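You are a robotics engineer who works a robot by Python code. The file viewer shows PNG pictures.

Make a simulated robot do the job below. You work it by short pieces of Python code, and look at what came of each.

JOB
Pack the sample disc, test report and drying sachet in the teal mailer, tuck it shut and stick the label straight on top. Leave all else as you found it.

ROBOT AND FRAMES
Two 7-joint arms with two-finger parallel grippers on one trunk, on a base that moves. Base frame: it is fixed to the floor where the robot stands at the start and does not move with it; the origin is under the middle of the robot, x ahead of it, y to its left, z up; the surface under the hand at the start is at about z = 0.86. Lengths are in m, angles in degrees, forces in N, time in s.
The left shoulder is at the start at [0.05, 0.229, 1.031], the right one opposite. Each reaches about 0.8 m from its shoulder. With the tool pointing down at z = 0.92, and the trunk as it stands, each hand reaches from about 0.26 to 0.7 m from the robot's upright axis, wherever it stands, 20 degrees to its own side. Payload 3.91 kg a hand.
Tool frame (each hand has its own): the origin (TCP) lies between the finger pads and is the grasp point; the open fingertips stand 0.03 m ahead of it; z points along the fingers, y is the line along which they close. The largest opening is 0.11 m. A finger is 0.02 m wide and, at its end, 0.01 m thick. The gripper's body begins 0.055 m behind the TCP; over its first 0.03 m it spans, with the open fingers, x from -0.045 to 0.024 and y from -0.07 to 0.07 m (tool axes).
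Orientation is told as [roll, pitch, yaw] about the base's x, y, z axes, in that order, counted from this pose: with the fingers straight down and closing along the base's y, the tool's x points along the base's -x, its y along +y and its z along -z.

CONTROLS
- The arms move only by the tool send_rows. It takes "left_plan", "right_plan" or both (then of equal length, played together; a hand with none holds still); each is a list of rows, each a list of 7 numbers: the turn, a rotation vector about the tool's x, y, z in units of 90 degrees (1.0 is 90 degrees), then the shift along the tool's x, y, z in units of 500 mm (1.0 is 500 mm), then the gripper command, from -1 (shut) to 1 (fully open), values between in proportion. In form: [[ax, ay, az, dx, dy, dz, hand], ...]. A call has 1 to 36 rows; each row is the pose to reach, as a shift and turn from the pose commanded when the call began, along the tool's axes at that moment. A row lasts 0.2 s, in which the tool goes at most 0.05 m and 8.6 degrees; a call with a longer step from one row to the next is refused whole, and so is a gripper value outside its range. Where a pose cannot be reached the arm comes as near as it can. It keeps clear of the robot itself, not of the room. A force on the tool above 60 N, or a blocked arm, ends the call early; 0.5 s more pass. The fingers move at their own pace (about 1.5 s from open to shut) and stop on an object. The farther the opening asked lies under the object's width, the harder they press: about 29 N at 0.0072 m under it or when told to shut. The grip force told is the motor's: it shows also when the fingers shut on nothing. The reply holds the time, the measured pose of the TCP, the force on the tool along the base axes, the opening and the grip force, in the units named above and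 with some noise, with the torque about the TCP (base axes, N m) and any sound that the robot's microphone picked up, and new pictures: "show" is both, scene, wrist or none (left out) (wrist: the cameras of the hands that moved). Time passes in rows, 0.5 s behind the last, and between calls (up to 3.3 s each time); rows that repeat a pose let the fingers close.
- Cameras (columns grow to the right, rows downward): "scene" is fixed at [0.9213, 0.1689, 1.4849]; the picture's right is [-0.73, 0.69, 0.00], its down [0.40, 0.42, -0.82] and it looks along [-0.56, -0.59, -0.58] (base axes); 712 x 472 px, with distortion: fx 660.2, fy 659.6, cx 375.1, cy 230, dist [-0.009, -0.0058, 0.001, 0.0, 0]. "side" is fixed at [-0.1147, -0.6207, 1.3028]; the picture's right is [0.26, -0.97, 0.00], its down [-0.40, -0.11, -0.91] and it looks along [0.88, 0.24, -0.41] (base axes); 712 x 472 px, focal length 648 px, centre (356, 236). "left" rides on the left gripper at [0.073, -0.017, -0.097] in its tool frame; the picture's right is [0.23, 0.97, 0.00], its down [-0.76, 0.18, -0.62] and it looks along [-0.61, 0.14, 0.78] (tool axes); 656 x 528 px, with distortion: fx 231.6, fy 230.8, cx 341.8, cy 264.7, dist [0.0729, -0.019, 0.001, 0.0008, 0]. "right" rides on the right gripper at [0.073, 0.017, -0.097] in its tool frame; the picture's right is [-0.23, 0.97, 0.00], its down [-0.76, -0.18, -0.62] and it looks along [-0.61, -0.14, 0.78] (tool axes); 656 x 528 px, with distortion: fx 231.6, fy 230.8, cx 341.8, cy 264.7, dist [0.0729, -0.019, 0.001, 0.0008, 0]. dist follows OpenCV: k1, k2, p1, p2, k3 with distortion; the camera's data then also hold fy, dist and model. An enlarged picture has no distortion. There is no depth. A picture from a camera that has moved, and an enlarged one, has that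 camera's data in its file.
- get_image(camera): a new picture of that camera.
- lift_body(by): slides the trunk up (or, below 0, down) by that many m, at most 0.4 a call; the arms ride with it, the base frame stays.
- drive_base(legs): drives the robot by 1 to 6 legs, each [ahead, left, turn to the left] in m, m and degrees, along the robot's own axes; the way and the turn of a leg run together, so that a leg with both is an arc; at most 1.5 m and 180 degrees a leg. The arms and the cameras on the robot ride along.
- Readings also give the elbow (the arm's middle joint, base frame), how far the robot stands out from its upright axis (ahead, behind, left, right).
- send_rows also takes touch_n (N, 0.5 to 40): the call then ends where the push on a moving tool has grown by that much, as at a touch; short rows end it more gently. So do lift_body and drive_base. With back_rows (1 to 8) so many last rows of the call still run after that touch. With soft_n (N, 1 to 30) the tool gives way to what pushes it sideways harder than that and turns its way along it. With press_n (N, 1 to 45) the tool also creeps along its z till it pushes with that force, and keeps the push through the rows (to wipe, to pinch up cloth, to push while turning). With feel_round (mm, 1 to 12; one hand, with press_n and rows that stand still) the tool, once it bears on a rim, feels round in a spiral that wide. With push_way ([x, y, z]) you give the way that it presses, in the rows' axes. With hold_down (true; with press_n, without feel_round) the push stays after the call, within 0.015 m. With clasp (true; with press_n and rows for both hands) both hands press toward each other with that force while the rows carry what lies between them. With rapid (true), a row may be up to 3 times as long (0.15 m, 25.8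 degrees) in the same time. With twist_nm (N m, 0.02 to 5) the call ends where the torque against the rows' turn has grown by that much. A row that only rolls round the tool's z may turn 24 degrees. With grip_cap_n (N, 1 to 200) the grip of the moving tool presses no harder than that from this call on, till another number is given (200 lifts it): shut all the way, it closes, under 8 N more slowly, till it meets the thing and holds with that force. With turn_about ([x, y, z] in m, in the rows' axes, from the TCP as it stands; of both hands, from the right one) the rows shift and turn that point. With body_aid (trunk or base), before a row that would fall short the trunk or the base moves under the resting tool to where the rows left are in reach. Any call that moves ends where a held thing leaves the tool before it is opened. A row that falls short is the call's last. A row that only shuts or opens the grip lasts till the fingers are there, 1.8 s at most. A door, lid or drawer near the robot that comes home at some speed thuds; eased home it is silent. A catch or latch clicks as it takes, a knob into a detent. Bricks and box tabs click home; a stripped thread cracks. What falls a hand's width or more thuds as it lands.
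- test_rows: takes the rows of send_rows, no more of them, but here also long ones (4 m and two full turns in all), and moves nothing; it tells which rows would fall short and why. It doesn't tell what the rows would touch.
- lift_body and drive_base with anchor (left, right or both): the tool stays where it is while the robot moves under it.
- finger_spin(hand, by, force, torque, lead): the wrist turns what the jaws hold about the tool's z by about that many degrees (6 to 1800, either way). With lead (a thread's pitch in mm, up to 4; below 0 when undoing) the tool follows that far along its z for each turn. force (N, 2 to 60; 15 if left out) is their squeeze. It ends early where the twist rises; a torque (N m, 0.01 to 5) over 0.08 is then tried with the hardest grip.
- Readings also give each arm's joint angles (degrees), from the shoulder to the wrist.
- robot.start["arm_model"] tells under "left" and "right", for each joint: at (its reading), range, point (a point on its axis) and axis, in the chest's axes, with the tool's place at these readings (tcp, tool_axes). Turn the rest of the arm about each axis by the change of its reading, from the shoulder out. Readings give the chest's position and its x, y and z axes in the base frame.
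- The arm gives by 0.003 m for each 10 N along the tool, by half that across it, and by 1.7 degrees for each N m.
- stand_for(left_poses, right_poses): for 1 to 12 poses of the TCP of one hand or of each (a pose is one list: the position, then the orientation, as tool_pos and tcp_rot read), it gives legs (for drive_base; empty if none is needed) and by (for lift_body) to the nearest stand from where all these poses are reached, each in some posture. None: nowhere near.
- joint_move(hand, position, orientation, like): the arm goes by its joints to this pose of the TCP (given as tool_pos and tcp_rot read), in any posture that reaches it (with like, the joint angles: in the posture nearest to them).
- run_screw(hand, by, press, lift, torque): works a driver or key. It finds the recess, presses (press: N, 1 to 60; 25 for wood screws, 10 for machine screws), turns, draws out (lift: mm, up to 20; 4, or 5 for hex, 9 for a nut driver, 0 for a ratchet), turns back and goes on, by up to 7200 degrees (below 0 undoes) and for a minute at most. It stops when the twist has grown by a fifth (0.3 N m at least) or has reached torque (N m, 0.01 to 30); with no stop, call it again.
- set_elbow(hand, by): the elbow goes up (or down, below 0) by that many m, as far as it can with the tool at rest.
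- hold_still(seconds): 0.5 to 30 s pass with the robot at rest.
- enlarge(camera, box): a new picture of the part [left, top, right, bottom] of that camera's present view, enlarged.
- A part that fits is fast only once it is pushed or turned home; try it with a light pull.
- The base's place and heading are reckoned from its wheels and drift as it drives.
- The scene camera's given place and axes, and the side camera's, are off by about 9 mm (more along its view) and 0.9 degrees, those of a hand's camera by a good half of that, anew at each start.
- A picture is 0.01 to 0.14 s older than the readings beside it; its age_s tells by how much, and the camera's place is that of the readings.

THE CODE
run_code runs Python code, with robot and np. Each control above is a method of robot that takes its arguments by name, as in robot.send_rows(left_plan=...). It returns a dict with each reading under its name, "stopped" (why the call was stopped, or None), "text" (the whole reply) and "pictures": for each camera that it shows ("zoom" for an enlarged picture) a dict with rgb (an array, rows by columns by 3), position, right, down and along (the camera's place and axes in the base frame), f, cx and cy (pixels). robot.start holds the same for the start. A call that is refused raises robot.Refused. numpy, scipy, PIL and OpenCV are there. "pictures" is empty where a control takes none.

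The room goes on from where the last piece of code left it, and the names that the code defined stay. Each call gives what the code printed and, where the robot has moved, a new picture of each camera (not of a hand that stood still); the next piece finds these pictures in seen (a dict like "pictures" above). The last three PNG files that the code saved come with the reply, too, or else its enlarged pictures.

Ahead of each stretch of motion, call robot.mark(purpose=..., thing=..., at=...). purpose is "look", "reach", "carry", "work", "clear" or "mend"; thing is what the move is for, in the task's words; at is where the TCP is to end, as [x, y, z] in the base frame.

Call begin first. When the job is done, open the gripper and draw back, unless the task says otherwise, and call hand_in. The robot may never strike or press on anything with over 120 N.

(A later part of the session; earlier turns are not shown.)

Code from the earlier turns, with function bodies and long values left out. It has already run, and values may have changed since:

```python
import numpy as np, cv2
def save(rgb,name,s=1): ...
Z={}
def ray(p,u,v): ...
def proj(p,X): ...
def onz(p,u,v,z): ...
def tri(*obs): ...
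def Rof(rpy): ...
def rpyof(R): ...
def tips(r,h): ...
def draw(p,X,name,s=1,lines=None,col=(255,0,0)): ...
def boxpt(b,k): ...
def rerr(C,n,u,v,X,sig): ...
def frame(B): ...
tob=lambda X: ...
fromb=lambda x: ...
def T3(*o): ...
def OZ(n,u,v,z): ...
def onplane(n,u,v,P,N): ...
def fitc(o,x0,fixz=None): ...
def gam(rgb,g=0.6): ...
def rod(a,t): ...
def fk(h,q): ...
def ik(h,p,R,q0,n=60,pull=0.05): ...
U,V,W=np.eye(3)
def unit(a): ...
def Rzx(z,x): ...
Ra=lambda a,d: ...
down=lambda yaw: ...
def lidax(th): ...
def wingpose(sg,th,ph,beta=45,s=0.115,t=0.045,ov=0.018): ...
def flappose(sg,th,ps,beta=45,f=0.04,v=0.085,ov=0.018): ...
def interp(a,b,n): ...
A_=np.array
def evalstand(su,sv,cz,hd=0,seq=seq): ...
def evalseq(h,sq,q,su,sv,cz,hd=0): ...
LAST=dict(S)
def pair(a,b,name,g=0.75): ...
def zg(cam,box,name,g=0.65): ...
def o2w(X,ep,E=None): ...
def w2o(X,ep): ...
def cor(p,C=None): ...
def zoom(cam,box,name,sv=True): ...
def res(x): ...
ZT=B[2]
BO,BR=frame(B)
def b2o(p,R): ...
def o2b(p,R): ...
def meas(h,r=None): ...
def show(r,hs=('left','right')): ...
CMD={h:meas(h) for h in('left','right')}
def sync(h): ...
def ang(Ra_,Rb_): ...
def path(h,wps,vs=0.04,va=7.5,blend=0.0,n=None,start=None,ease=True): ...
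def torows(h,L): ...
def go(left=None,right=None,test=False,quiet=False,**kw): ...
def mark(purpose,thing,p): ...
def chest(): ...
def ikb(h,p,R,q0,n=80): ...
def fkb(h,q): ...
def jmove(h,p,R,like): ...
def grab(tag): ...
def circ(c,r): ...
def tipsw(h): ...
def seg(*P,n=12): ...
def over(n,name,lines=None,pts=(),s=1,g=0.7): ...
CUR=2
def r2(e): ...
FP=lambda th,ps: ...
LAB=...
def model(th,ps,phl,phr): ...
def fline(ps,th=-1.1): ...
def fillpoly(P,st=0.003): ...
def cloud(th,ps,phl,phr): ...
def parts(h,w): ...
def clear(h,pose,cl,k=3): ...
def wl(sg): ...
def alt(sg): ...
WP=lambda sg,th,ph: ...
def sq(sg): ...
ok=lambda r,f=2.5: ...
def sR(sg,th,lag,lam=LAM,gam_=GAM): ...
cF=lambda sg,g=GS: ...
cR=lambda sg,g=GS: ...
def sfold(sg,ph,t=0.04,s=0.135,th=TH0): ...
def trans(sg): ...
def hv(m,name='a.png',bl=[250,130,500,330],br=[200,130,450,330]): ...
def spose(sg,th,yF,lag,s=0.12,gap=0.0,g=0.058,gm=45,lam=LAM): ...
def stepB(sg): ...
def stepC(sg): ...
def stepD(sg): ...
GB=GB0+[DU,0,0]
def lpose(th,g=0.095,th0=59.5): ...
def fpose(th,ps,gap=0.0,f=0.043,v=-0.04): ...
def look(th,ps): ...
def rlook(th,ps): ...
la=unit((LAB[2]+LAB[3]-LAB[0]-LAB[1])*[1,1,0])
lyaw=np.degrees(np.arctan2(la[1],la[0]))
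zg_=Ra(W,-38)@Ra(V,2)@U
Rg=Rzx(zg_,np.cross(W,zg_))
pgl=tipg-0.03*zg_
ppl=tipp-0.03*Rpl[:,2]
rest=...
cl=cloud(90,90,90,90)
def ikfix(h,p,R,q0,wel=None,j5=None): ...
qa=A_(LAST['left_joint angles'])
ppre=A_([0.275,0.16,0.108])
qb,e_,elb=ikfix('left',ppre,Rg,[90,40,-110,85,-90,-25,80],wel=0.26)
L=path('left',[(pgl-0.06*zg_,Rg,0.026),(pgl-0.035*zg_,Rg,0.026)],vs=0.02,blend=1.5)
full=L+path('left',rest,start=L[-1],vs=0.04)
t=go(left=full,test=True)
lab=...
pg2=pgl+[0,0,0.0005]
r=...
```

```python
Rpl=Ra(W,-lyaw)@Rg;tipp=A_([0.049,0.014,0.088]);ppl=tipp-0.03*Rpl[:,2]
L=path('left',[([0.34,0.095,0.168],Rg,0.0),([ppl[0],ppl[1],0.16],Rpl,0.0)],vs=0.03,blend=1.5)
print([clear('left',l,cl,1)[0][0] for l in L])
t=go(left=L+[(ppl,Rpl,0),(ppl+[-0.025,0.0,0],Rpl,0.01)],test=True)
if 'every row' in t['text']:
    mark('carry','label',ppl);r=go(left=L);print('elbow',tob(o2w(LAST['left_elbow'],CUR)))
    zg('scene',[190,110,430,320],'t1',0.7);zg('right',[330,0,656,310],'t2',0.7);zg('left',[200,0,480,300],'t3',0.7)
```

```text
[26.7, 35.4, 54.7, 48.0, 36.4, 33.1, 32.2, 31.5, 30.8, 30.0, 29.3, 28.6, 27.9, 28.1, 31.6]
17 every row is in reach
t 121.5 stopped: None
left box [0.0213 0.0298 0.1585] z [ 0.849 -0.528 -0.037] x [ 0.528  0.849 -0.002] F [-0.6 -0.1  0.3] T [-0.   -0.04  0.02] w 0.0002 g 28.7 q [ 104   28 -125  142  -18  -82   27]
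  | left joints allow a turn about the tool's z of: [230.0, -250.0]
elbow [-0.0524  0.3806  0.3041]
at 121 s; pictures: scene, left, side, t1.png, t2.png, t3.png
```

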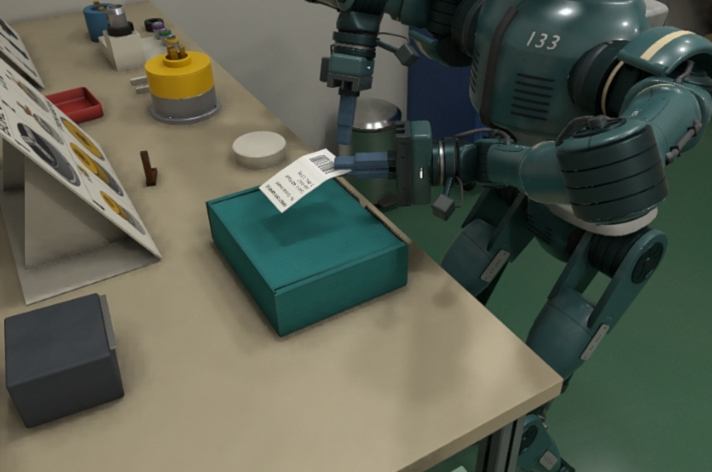

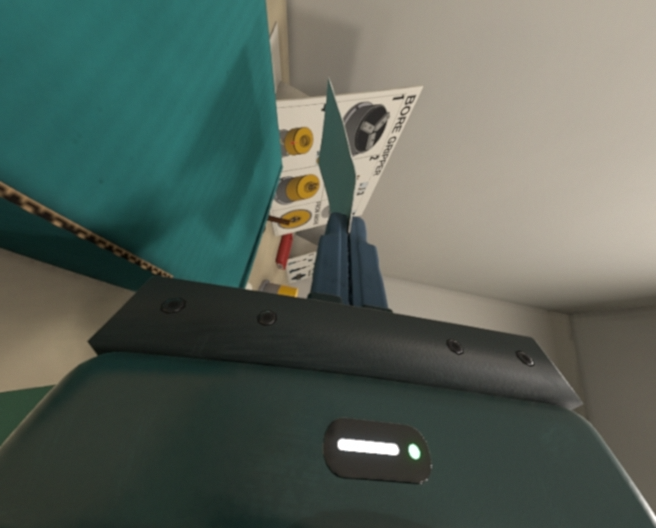

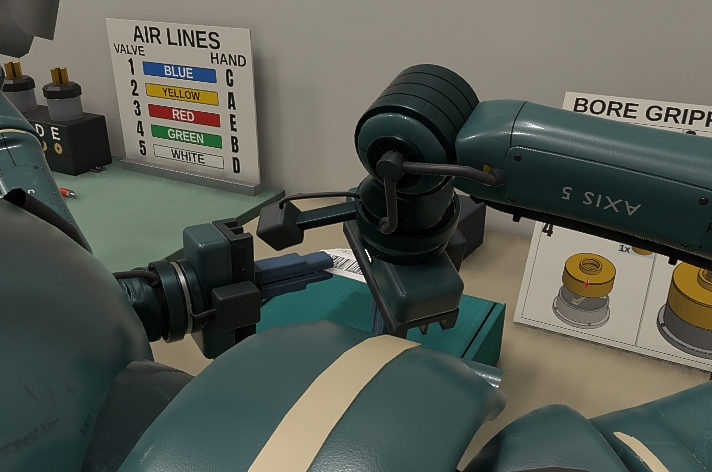

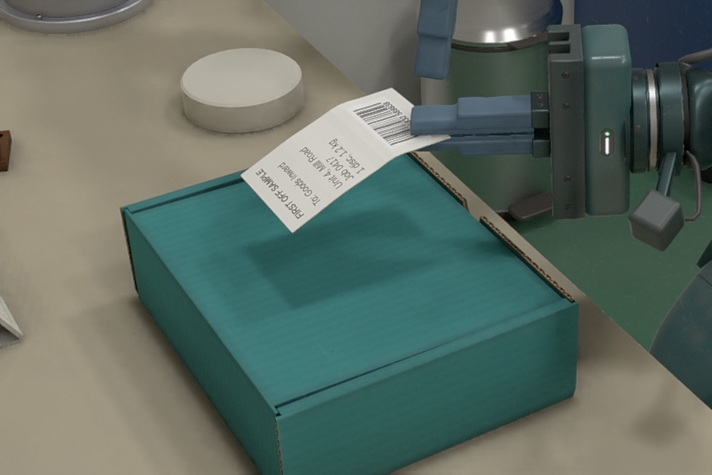

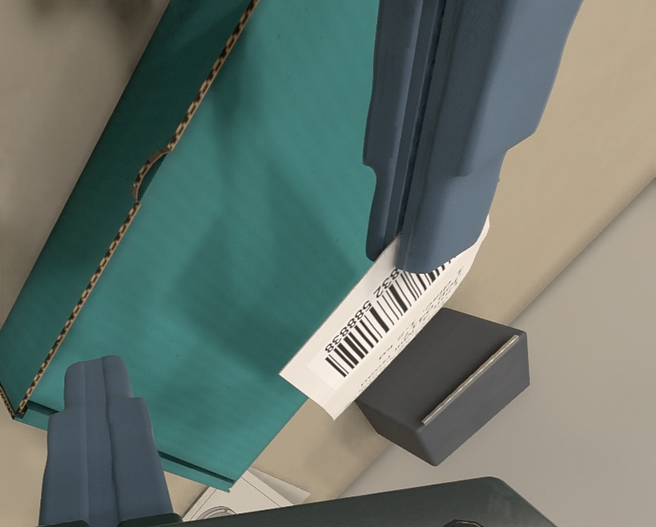

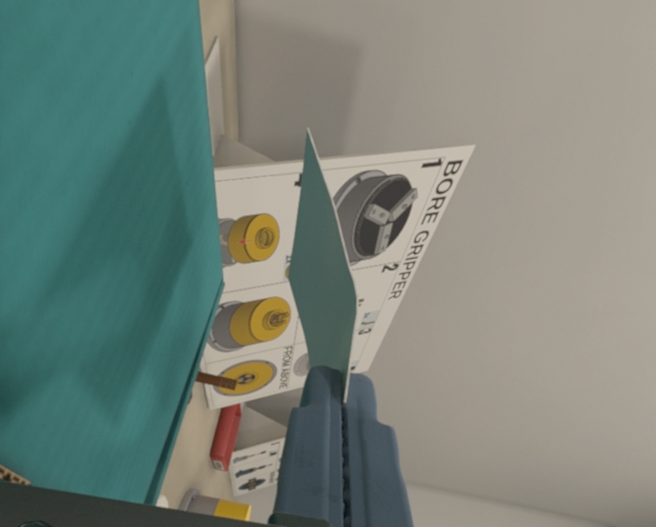

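```python
LP={'farL':T3(('t1',292,233),('t3',308,127)),'farR':T3(('t1',241,175),('t3',290,277)),'nearL':T3(('t1',450,138),('t3',347,402)),'nearR':T3(('t1',391,88),('t2',279,375)),'k1R':T3(('t1',335,106),('t2',334,420))}
for k,(X,e) in LP.items(): print(k,tob(X),e)
zf=(LP['farL'][0][2]+LP['farR'][0][2])/2;zn=(LP['nearL'][0][2]+LP['nearR'][0][2])/2
def yawv(a,b): d=tob(a)-tob(b);return np.degrees(np.arctan2(-d[0],d[1])),np.linalg.norm(d)
print('far edge',yawv(OZ('t1',292,233,zf),OZ('t1',241,175,zf)),'near edge',yawv(OZ('t1',450,138,zn),OZ('t1',391,88,zn)))
z_=ZT+0.0737;bl,br_,fl=OZ('t1',278,417,z_),OZ('t1',120,209,z_),OZ('t1',579,303,z_)
print('box',tob(bl),tob(br_),tob(fl),yawv(bl,br_))
print('lid front corner',tob(onplane('t2',25,410,fromb([0,-0.1125,0]),BR@V)),CMD['left'][0],meas('left')[0])
```

```text
farL [0.1426 0.0362 0.1264] [0.0002 0.0002]
farR [ 0.1421 -0.0398  0.126 ] [0.0002 0.0002]
nearL [0.035  0.0355 0.1574] [0.0002 0.0002]
nearR [ 0.0347 -0.04    0.1557] [0.0008 0.0008]
k1R [ 0.0767 -0.0398  0.1575] [0.0023 0.0023]
far edge (np.float64(0.01120292115379864), np.float64(0.07470081664688034)) near edge (np.float64(0.9597682809150871), np.float64(0.07378528596411603))
box [0.1961 0.1232 0.0737] [ 0.199  -0.1218  0.0737] [-0.0037  0.1226  0.0737] (np.float64(0.6756800103311182), np.float64(0.2450381133272017))
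lid front corner [-0.0082 -0.1125  0.086 ] [0.0235 0.0298 0.16  ] [0.0213 0.0298 0.1585]
at 121 s; pictures: none, as the robot has not moved
```

```python
CMD['left']=(CMD['left'][0]+[-0.0015,0,-0.001],CMD['left'][1])
Rpl2=Ra(W,0.4)@Rpl;RV=down(-45)
Ll=path('left',[([0.0245,0.0315,0.108],Rpl2,0.0),([0.021,0.0315,0.0905],Rpl2,0.0,2.2)],vs=0.012,blend=1.2)
Lr=path('right',[([0.115,-0.072,0.14],RV,0.0)],blend=1.5,n=len(Ll))
t=go(left=Ll,right=Lr,test=True)
if 'every row' in t['text']:
    mark('carry','label',Ll[-1][0]);r=go(left=Ll,right=Lr)
    zg('scene',[190,130,430,320],'t1',0.7);zg('right',[200,0,560,290],'t2',0.7);zg('left',[200,0,480,300],'t3',0.7)
```

```text
9 every row is in reach
t 123.7 stopped: None
left box [0.0216 0.0325 0.0912] z [ 0.852 -0.522 -0.035] x [ 0.522  0.853 -0.003] F [ 0.1 -0.7 -0.6] T [ 0.01 -0.02  0.04] w 0.0002 g 28.7 q [  88   29 -127  136  -32  -82   24]
right box [ 0.117  -0.0708  0.1429] z [-0.001 -0.006 -1.   ] x [-0.71   0.704 -0.003] F [-1.2  0.9  0.2] T [ 0.04 -0.    0.03] w 0.0001 g 22.5 q [101  26 -90  88 -81  95 -72]
  | left joints allow a turn about the tool's z of: [220.0, -250.0]
  | right joints allow a turn about the tool's z of: [250.0, -100.0]
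at 124 s; pictures: scene, right, left, side, t1.png, t2.png, t3.png
```

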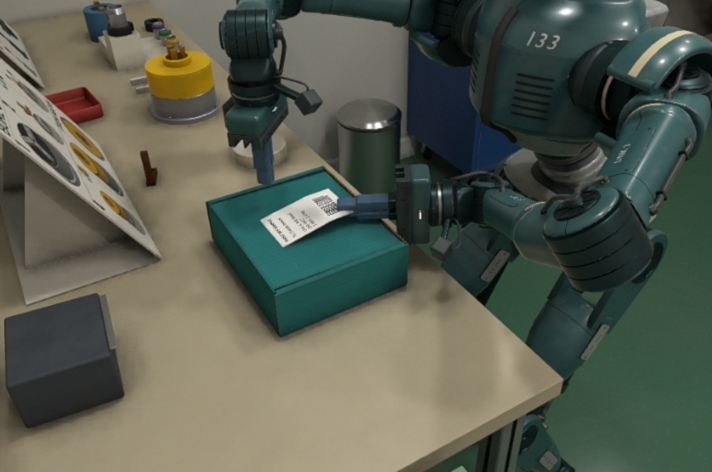

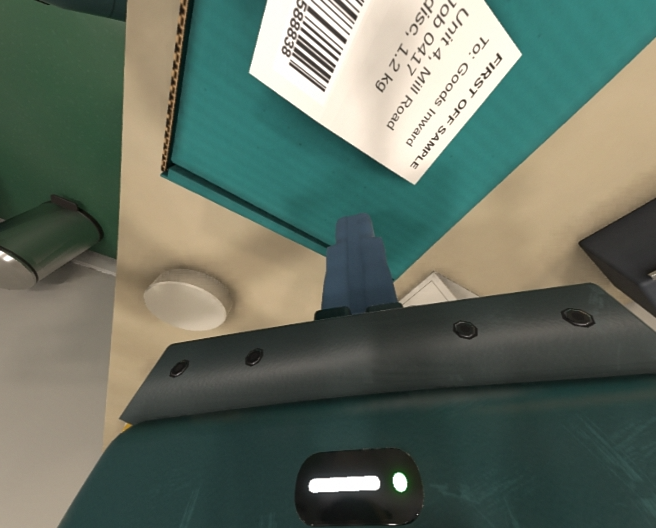

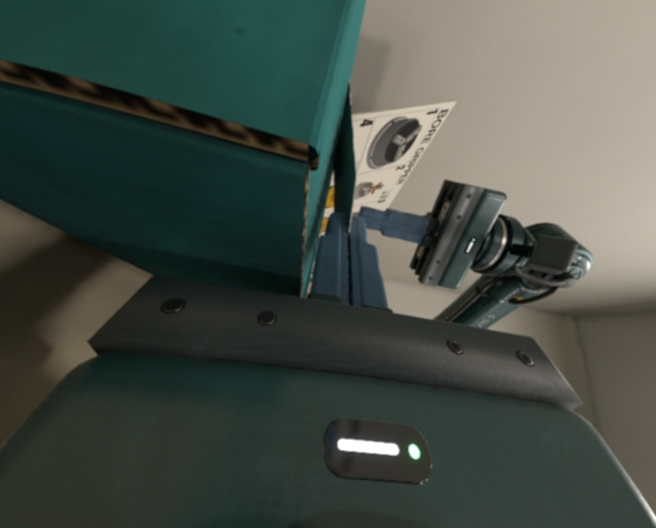

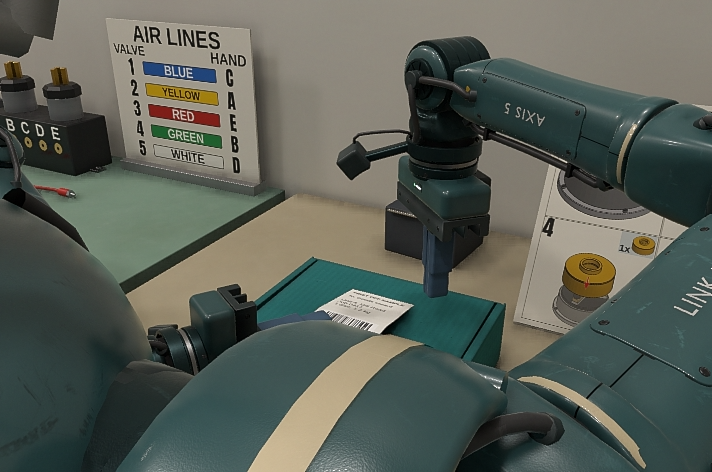

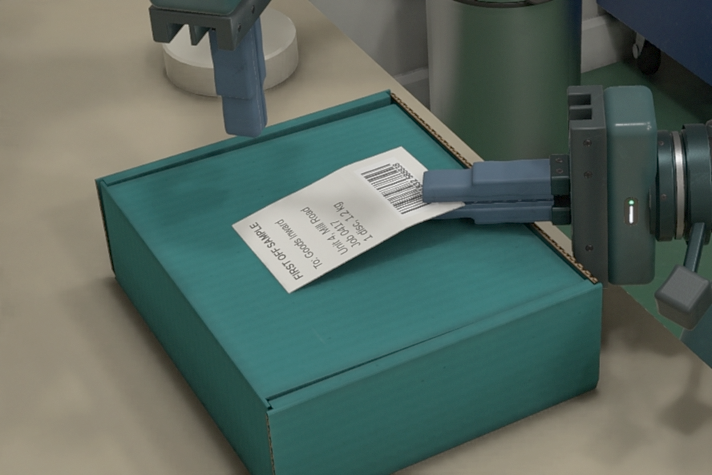

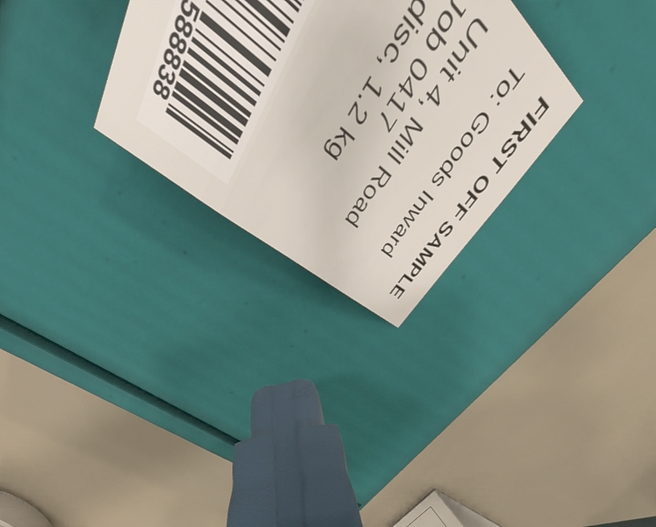

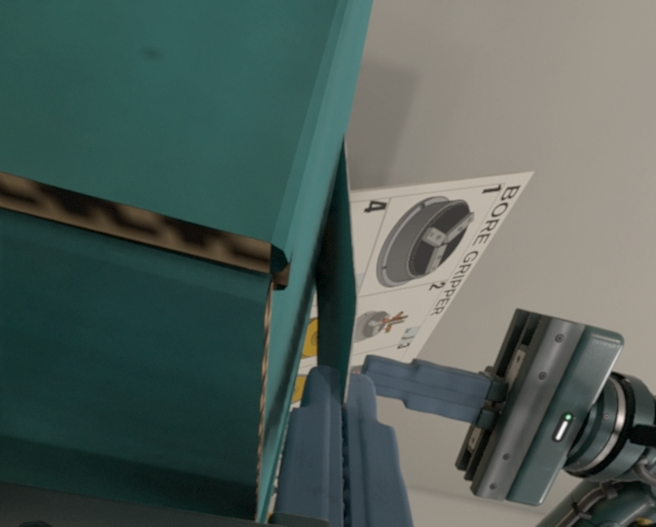

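```python
fL,fR=T3(('t1',290,293),('t2',583,101))[0],T3(('t1',232,226),('t2',398,327))[0];nR=T3(('t1',402,146),('t2',93,127))[0]
print(tob(fL),tob(fR),tob(nR),yawv(fL,fR))
if abs(yawv(fL,fR)[0]-0.5)<1.5:
    uf=(tob(fL)[0]+tob(fR)[0])/2;vc=(tob(fL)[1]+tob(fR)[1])/2
    CMD['right']=(CMD['right'][0]+[0.001,0.001,0.002],CMD['right'][1])
    pt=A_([uf-0.016,vc,0.101]);mark('work','label',pt)
    r=go(right=path('right',[(pt+[0,-0.012,0.03],RV),(pt+[0,0,0.013],RV)],vs=0.02,blend=1.5))
    r=go(right=path('right',[(pt+[0,0,-0.005],RV)],vs=0.002),touch_n=5)
    zg('scene',[190,130,430,320],'t1',0.7);zg('right',[200,40,520,290],'t2',0.7);zg('left',[200,0,480,300],'t3',0.7)
```

```text
[0.1458 0.0397 0.0732] [ 0.1466 -0.037   0.0721] [ 0.0336 -0.0376  0.09  ] (np.float64(0.5975523014234639), np.float64(0.07679345617712065))
t 125.2 stopped: None
right box [0.1306 0.003  0.1142] z [ 0.    -0.007 -1.   ] x [-0.71   0.704 -0.005] F [ 0.5 -0.2  1.1] T [0.01 0.02 0.01] w 0.0001 g 22.9 q [ 98  13 -91  77 -83  92 -70]
  | right joints allow a turn about the tool's z of: [260.0, -100.0]
t 127.3 stopped: stopped in row 8 (right hand): the force on the tool changed by as much as was asked; the commanded pose now lies on the row's line, as far along as the tool got
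right box [0.1302 0.003  0.1044] z [ 0.    -0.005 -1.   ] x [-0.71   0.704 -0.003] F [-0.9 -1.   1.4] T [0.03 0.01 0.01] w 0.0001 g 22.7 q [ 97  13 -92  77 -84  92 -70]
  | right joints allow a turn about the tool's z of: [240.0, -100.0]
  | stopped in row 8 (right hand): the force on the tool changed by as much as was asked; the commanded pose now lies on the row's line, as far along as the tool got
  resync right 0.0085
at 127 s; pictures: scene, right, side, t1.png, t2.png, t3.png
```

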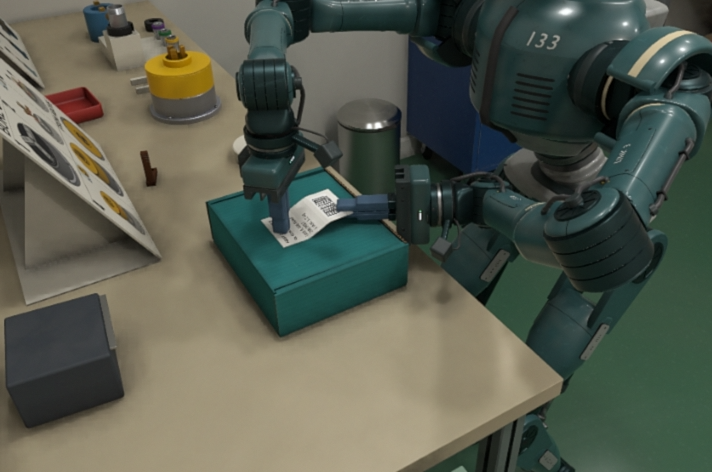

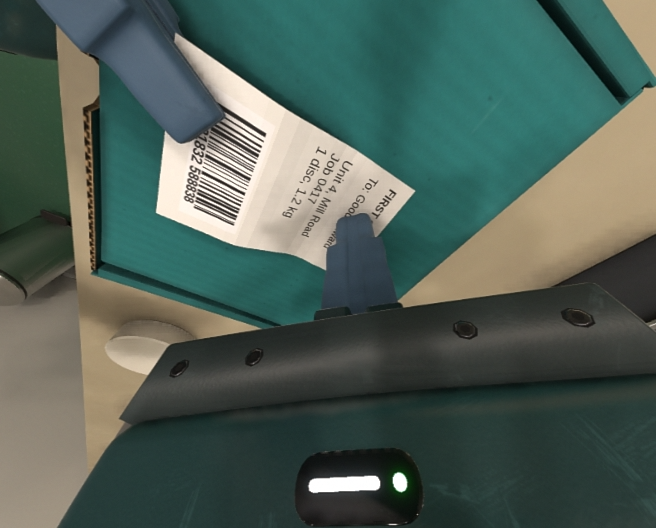

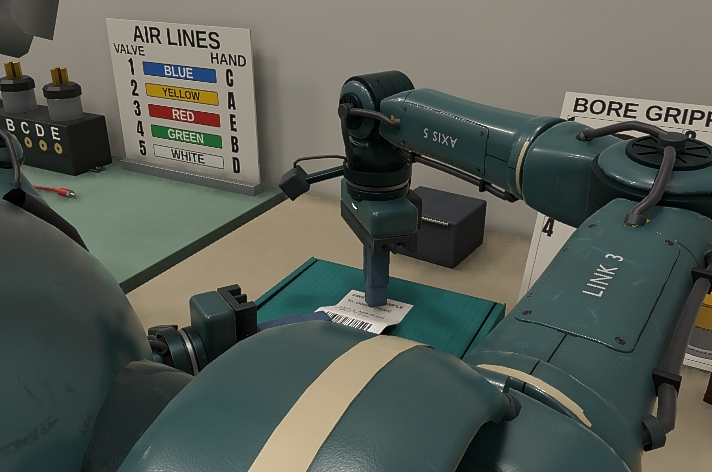

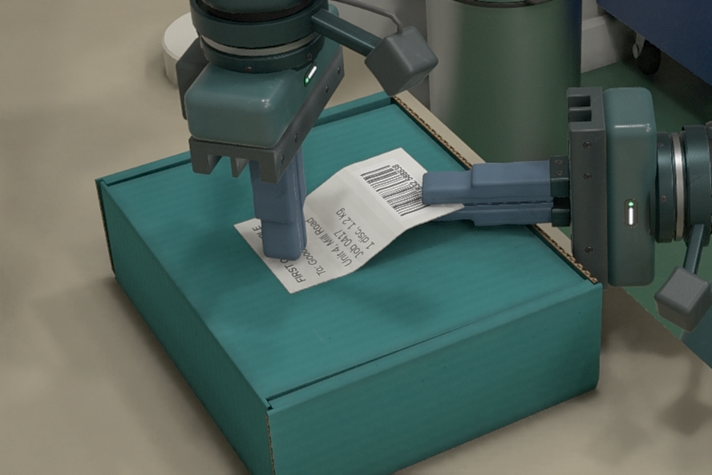

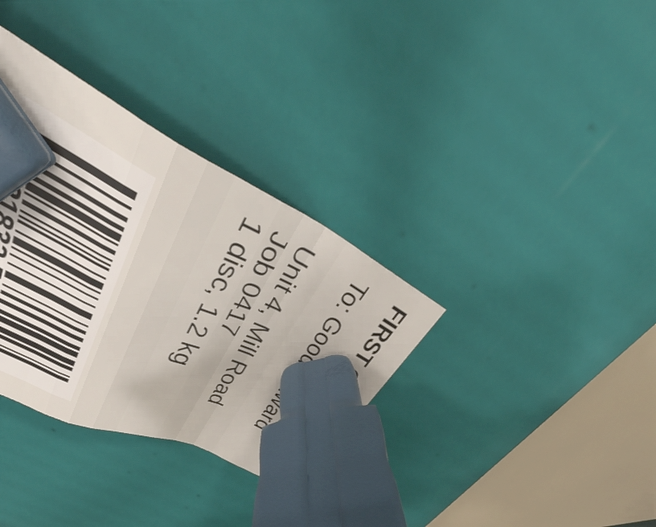

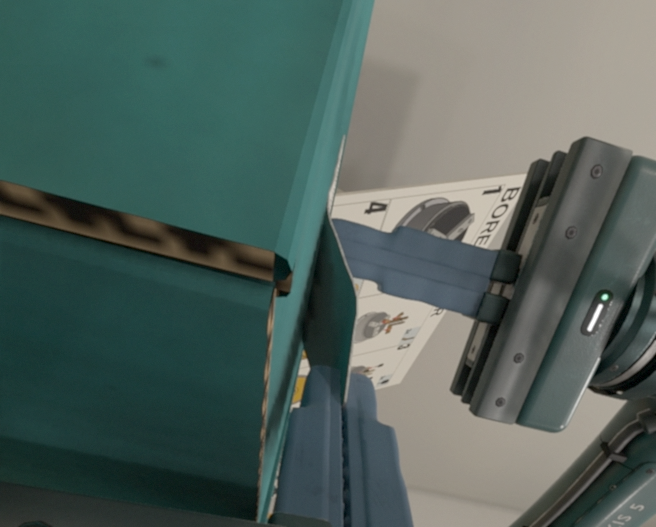

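```python
pl=CMD['left'][0].copy();zl=Rpl2[:,2]
Ll=[(pl+[0,0,0.002],Rpl2,0.007),(pl+[0,0,0.004]-0.004*zl,Rpl2,0.008)]
Ll+=path('left',[(pl+[-0.022,0.03,0.005],Rpl2,0.008,2),(pl+[-0.015,0.1,0.03],Rpl2,0.02),([0.04,0.24,0.17],Rpl2,0.08)],vs=0.03,blend=1.2,start=Ll[-1])
print([clear('left',l,{'box':GB+[-0.003,0,0]},1)[0][0] for l in Ll])
t=go(left=Ll,test=True)
if 'every row' in t['text']:
    pr_=CMD['right'][0].copy();mark('work','label',pr_)
    r=go(right=[(pr_,CMD['right'][1],0.0)]*3,press_n=6,hold_down=True)
    mark('clear','label',Ll[-1][0]);r=go(left=Ll);show(r,('right',))
    zg('scene',[190,130,430,320],'t1',0.7);zg('right',[100,10,480,310],'t2',0.7)
```

```text
[1.8, 3.3, 3.4, 3.4, 4.3, 9.8, 16.6, 22.9, 32.8, 50.1, 71.8, 94.0, 103.1]
13 left hand would fall short: row 7, 8, 9, 10, 11, 12, 13 (row 7: joint 4 at its end (1 is at the shoulder); short by 0.028 m and 0.0 degrees; another posture of the arm reaches the last pose; with body_aid the robot looks for a place from which the rows are in reach)
at 127 s; pictures: scene, side
```

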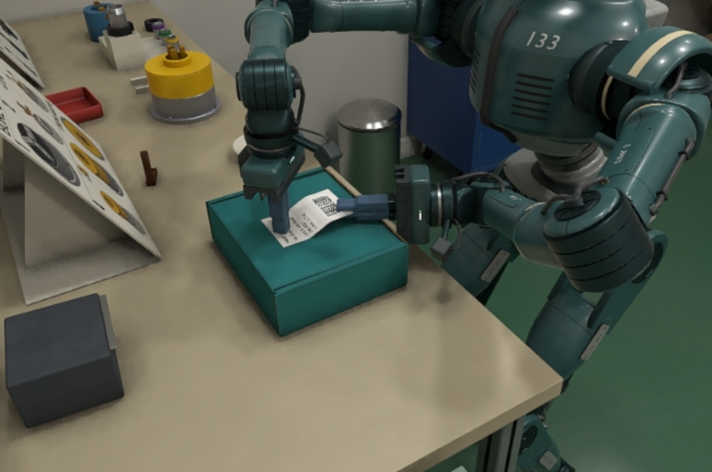

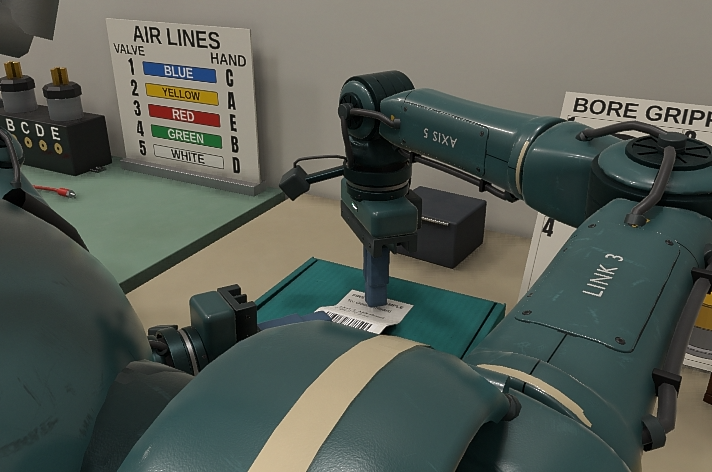

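```python
Ll=[(pl+[0,0,0.002],Rpl2,0.007),(pl+[0,0,0.004]-0.004*zl,Rpl2,0.008)]
Ll+=path('left',[(pl+[-0.016,0.028,0.005],Rpl2,0.008,2),(pl+[-0.003,0.10,0.007],Rpl2,0.008),(pl+[0.02,0.165,0.012],Rpl2,0.02),([0.10,0.26,0.14],Rpl2,0.08)],vs=0.03,blend=1.2,start=Ll[-1])
cc=[clear('left',l,{'box':GB+[-0.003,0,0]},1)[0][0] for l in Ll];print(cc)
t=go(left=Ll,test=True)
if 'every row' in t['text'] and min(cc)>1:
    pr_=CMD['right'][0].copy();mark('work','label',pr_)
    r=go(right=[(pr_,CMD['right'][1],0.0)]*3,press_n=6,hold_down=True)
    mark('clear','label',Ll[-1][0]);r=go(left=Ll);show(r,('right',))
    zg('scene',[190,130,430,320],'t1',0.7);zg('right',[100,10,480,310],'t2',0.7)
```

```text
[1.8, 3.3, 3.4, 3.6, 4.1, 5.0, 5.2, 10.9, 35.5, 57.3, 74.0, 90.6, 106.9, 113.8]
14 every row is in reach
t 128.0 stopped: None
right box [0.1302 0.003  0.1041] z [ 0.004 -0.006 -1.   ] x [-0.707  0.707 -0.007] F [ 0.2 -0.1  6.7] T [-0.07 -0.02 -0.05] w 0.0001 g 22.7 q [ 97  13 -92  78 -84  91 -70]
  | left_mean force: [1.23, -0.37, -0.71]
  | right_mean force: [-0.95, -0.47, 4.1]
  | right_still pressing with: 6
  | right joints allow a turn about the tool's z of: [240.0, -100.0]
  resync right 0.0003
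t 131.3 stopped: None
left box [0.1012 0.2622 0.1403] z [ 0.851 -0.523 -0.035] x [0.524 0.852 0.   ] F [-0.4 -0.2 -0.4] T [0.   0.03 0.01] w 0.0799 g 0.0 q [  91   83 -114  127  -61  -21   50]
  | right_still pressing with: 6
  | left joints allow a turn about the tool's z of: [230.0, -120.0]
t 131.3 stopped: None
right box [0.1301 0.003  0.104 ] z [ 0.004 -0.004 -1.   ] x [-0.707  0.707 -0.005] F [-1.1 -0.2  7.6] T [-0.08 -0.04 -0.05] w 0.0001 g 23.2 q [ 97  13 -92  78 -84  91 -70]
  | right_still pressing with: 6
  | left joints allow a turn about the tool's z of: [230.0, -120.0]
at 131 s; pictures: scene, left, side, t1.png, t2.png
```

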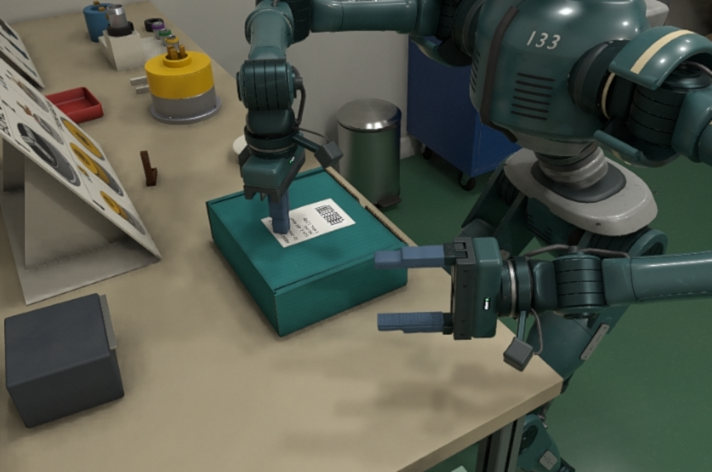

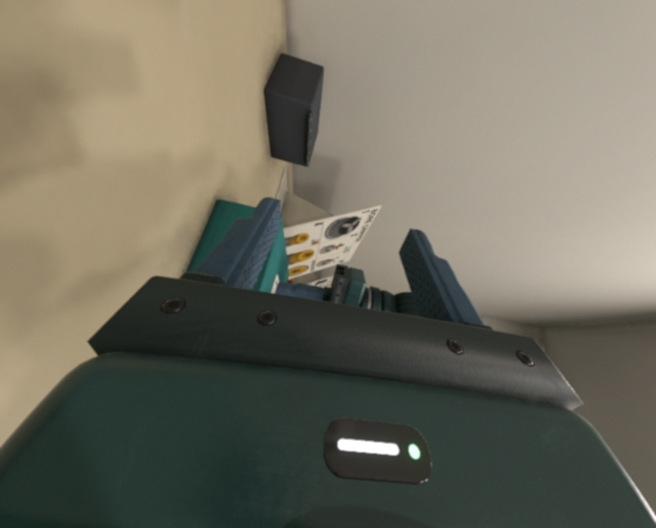

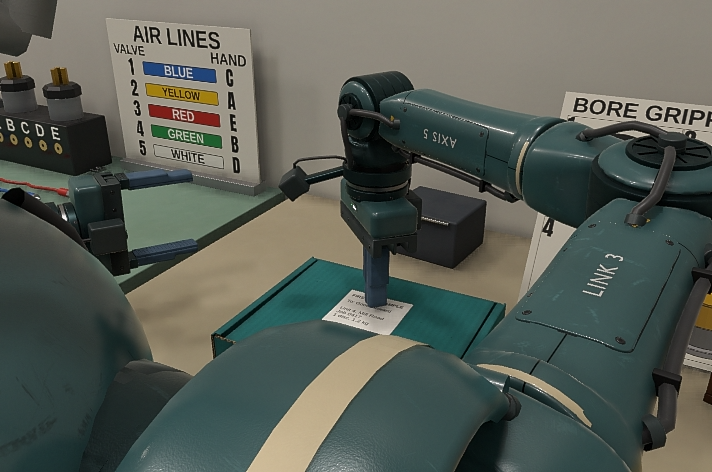

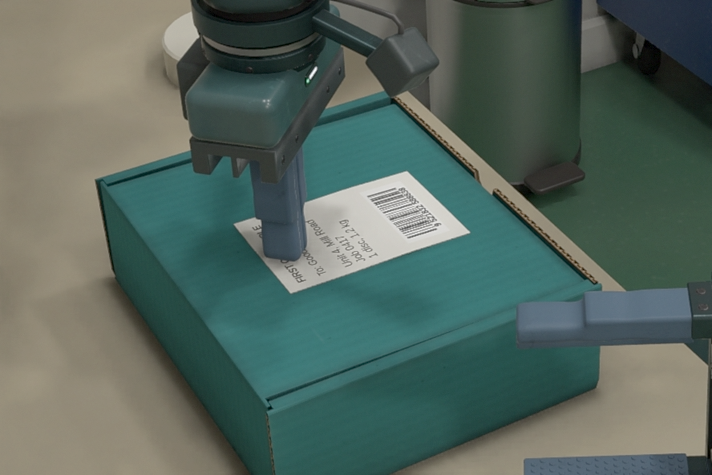

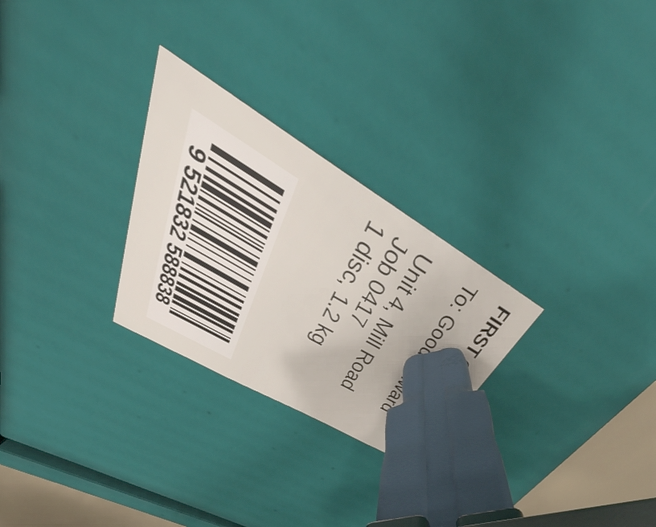

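```python
Rw_=CMD['right'][1];pr_=CMD['right'][0].copy()
def wp(u,v): return A_([u,v,CMD['right'][0][2]+(u-CMD['right'][0][0])*0.037])
mark('work','label',wp(0.045,0.002))
r=go(right=path('right',[(wp(0.10,0.002),Rw_)],vs=0.008,blend=1),press_n=5)
a=Z['t1'];b=zoom('scene',[190,130,430,320],'t4',0);pair(a,b,'a.png',0.7)
```

```text
t 132.7 stopped: None
right box [0.1008 0.0009 0.1024] z [ 0.01  -0.005 -1.   ] x [-0.706  0.708 -0.01 ] F [ 3.  -0.3  4.7] T [-0.01 -0.13 -0.02] w 0.0001 g 22.3 q [ 97  16 -92  86 -84  91 -64]
  | right joints allow a turn about the tool's z of: [240.0, -100.0]
  resync right 0.0015
at 133 s; pictures: scene, right, side, a.png
```

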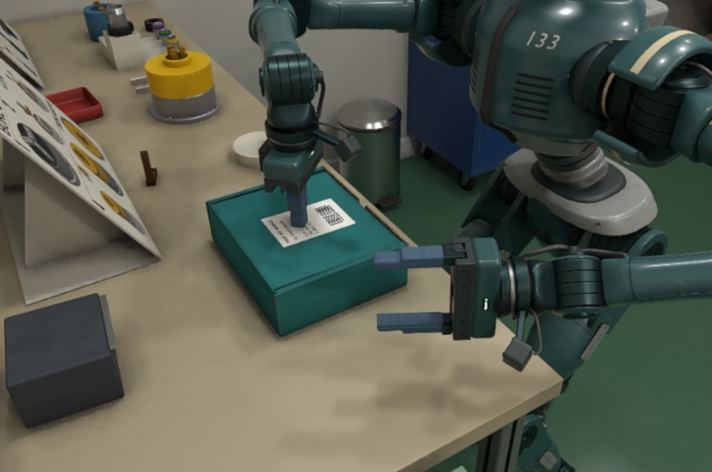

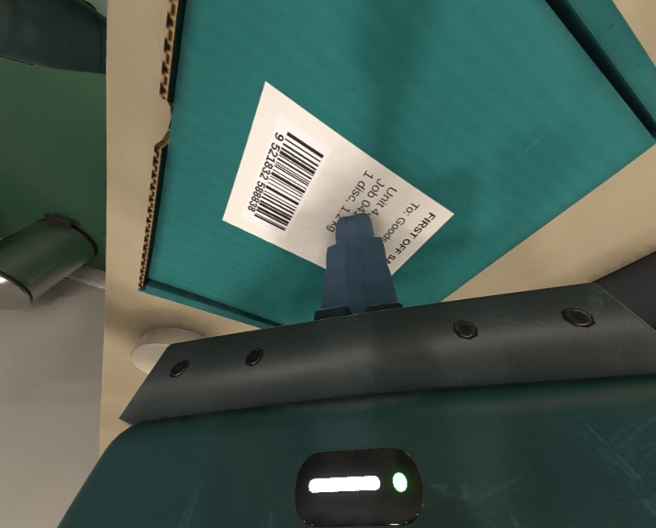

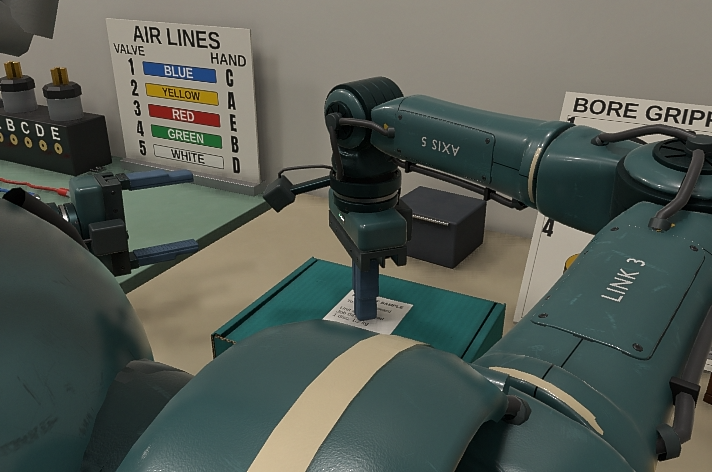

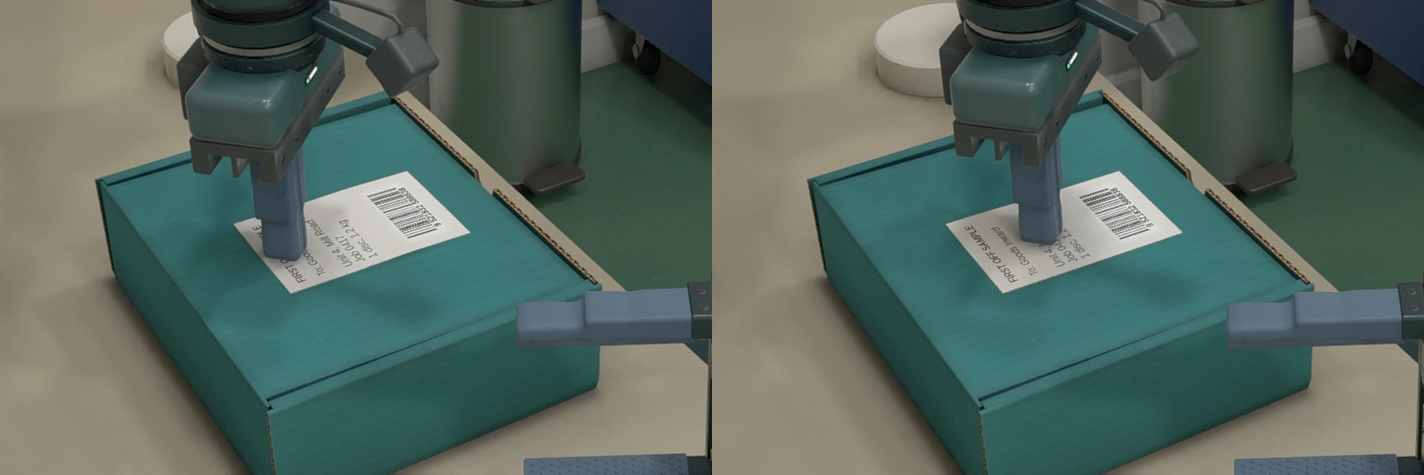

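```python
L=path('right',[(wp(u,v),Rw_) for u,v in[(0.042,0.001),(0.042,0.028),(0.135,0.028),(0.135,-0.025),(0.042,-0.025)]],vs=0.0105,blend=1);print(len(L))
mark('work','label',L[-1][0])
r=go(right=L,press_n=6)
a=Z['t4'];b=zoom('scene',[190,130,430,320],'t5',0);pair(a,b,'a.png',0.7)
```

```text
32
t 139.6 stopped: None
right box [ 0.0424 -0.0246  0.1027] z [ 0.01  -0.005 -1.   ] x [-0.706  0.708 -0.01 ] F [3.8 0.3 6.1] T [-0.05 -0.2   0.04] w 0.0001 g 22.6 q [ 97  24 -90 103 -84  91 -55]
  | right joints allow a turn about the tool's z of: [230.0, -110.0]
  resync right 0.0025
at 140 s; pictures: scene, right, side, a.png
```

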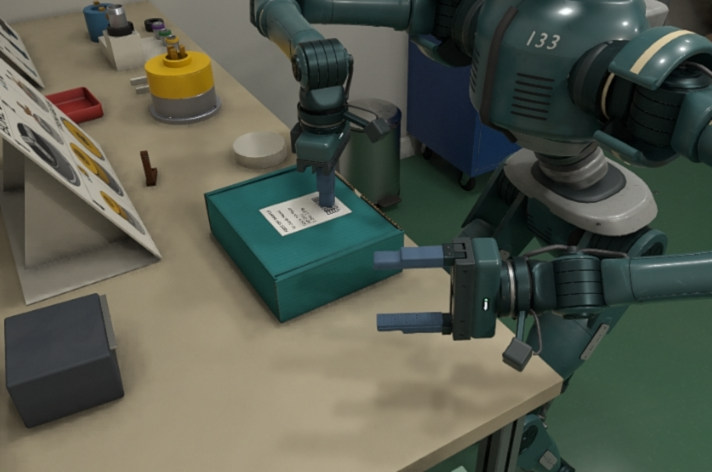

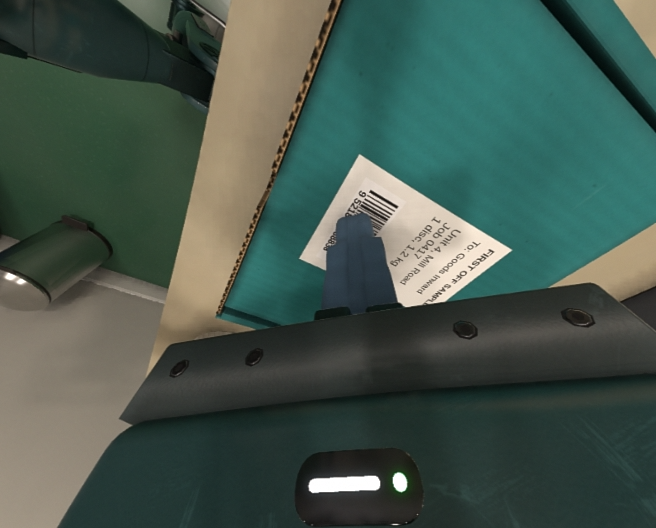

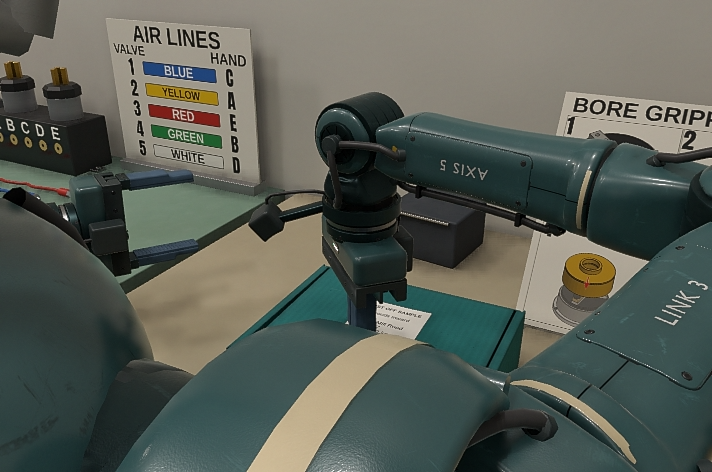

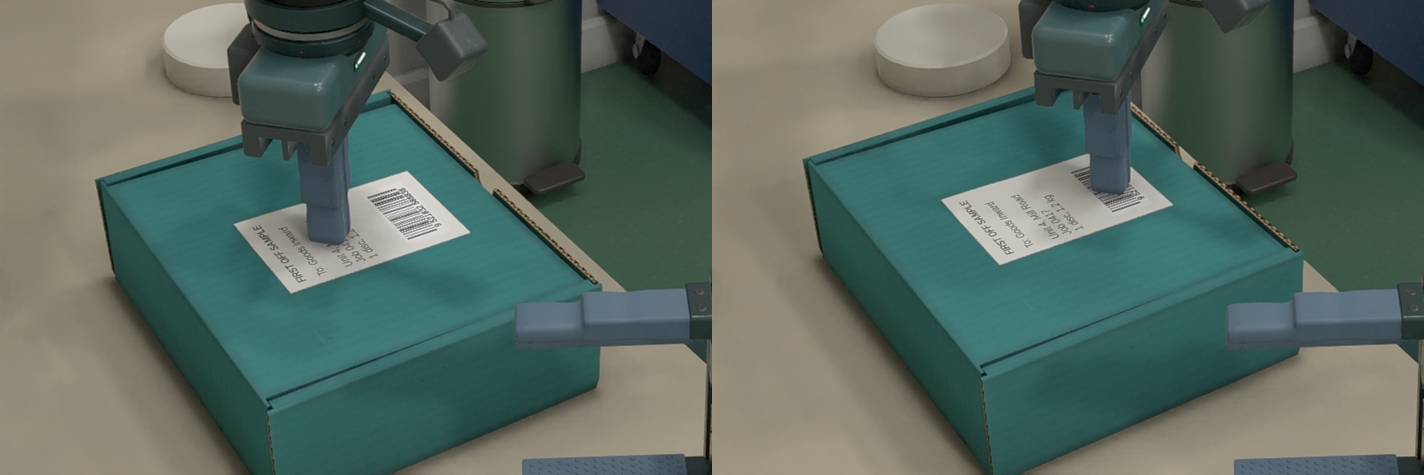

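```python
bl,br_,fl=OZ('t5',983-712,378,z_),OZ('t5',803-712,160,z_),OZ('t5',1303-712,253,z_)
print('box',tob(bl),tob(br_),tob(fl),yawv(bl,br_),'centre',(tob(br_)+tob(fl))/2)
fL,fR,nL=OZ('t5',1000-712,265,ZT+0.073),OZ('t5',941-712,198,ZT+0.073),OZ('t5',1173-712,204,ZT+0.069)
print(tob(fL),tob(fR),tob(nL),yawv(fL,fR))
```

```text
box [0.185  0.1003 0.0737] [ 0.1931 -0.1454  0.0737] [-0.0148  0.0944  0.0737] (np.float64(1.8916125077225905), np.float64(0.2458996368422988)) centre [ 0.0892 -0.0255  0.0737]
[0.1359 0.0151 0.073 ] [ 0.1373 -0.0641  0.073 ] [0.0201 0.0076 0.069 ] (np.float64(1.0143106322768454), np.float64(0.07923491636346201))
at 140 s; pictures: none, as the robot has not moved
```

```python
pr_=CMD['right'][0].copy();Rw_=CMD['right'][1]
mark('work','label',[0.125,-0.053,0.104])
r=go(right=path('right',[(pr_+[0,0,0.008],Rw_),([0.035,-0.055,pr_[2]+0.008],Rw_),([0.035,-0.055,pr_[2]+0.002],Rw_)],vs=0.012,blend=1))
r=go(right=path('right',[([0.035,-0.055,pr_[2]-0.006],Rw_)],vs=0.0015),touch_n=4)
if r['stopped']:
    r=go(right=path('right',[(wp(0.125,-0.052),Rw_)],vs=0.009,blend=2),press_n=4.5)
    pr_=CMD['right'][0].copy()
    L=path('right',[(pr_+[0,0,0.04],Rw_,0.01),([0.07,-0.16,0.23],Rw_,0.11)],vs=0.03,blend=1.5)
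    mark('clear','label',L[-1][0]);r=go(right=L)
    zoom('scene',[190,130,430,330],'t6',0);over('t6','a.png',s=2,g=0.65)
    zoom('side',[195,230,560,420],'t7',0);over('t7','b.png',s=2,g=0.65)
```

```text
t 141.0 stopped: None
right box [ 0.0312 -0.0541  0.1025] z [-0.004 -0.006 -1.   ] x [-0.705  0.709 -0.002] F [-0.8  0.1  0.3] T [ 0.02 -0.02  0.06] w 0.0001 g 22.3 q [ 96  30 -90 108 -84  92 -55]
  | right joints allow a turn about the tool's z of: [230.0, -110.0]
t 142.1 stopped: stopped in row 3 (right hand): the force on the tool changed by as much as was asked; the commanded pose now lies on the row's line, as far along as the tool got
right box [ 0.032  -0.0537  0.1019] z [-0.004 -0.006 -1.   ] x [-0.705  0.709 -0.002] F [-1.2  0.9  0.2] T [-0.01 -0.    0.  ] w 0.0001 g 22.5 q [ 96  30 -90 108 -84  92 -56]
  | right joints allow a turn about the tool's z of: [230.0, -110.0]
  | stopped in row 3 (right hand): the force on the tool changed by as much as was asked; the commanded pose now lies on the row's line, as far along as the tool got
  resync right 0.0061
t 145.0 stopped: None
right box [ 0.125  -0.0518  0.1042] z [ 0.004 -0.004 -1.   ] x [-0.707  0.707 -0.005] F [-4.   0.2  5.1] T [-0.03  0.06 -0.02] w 0.0001 g 22.7 q [ 95  23 -90  85 -85  93 -72]
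  | right joints allow a turn about the tool's z of: [240.0, -100.0]
  resync right 0.0012
t 147.4 stopped: None
right box [ 0.0716 -0.162   0.2266] z [ 0.015 -0.01  -1.   ] x [-0.707  0.707 -0.017] F [-0.3 -0.7 -0.4] T [-0.    0.02  0.03] w 0.1095 g 0.0 q [110  42 -86  99 -73 104 -75]
  | right joints allow a turn about the tool's z of: [270.0, -100.0]
at 147 s; pictures: scene, right, side, a.png, b.png
```

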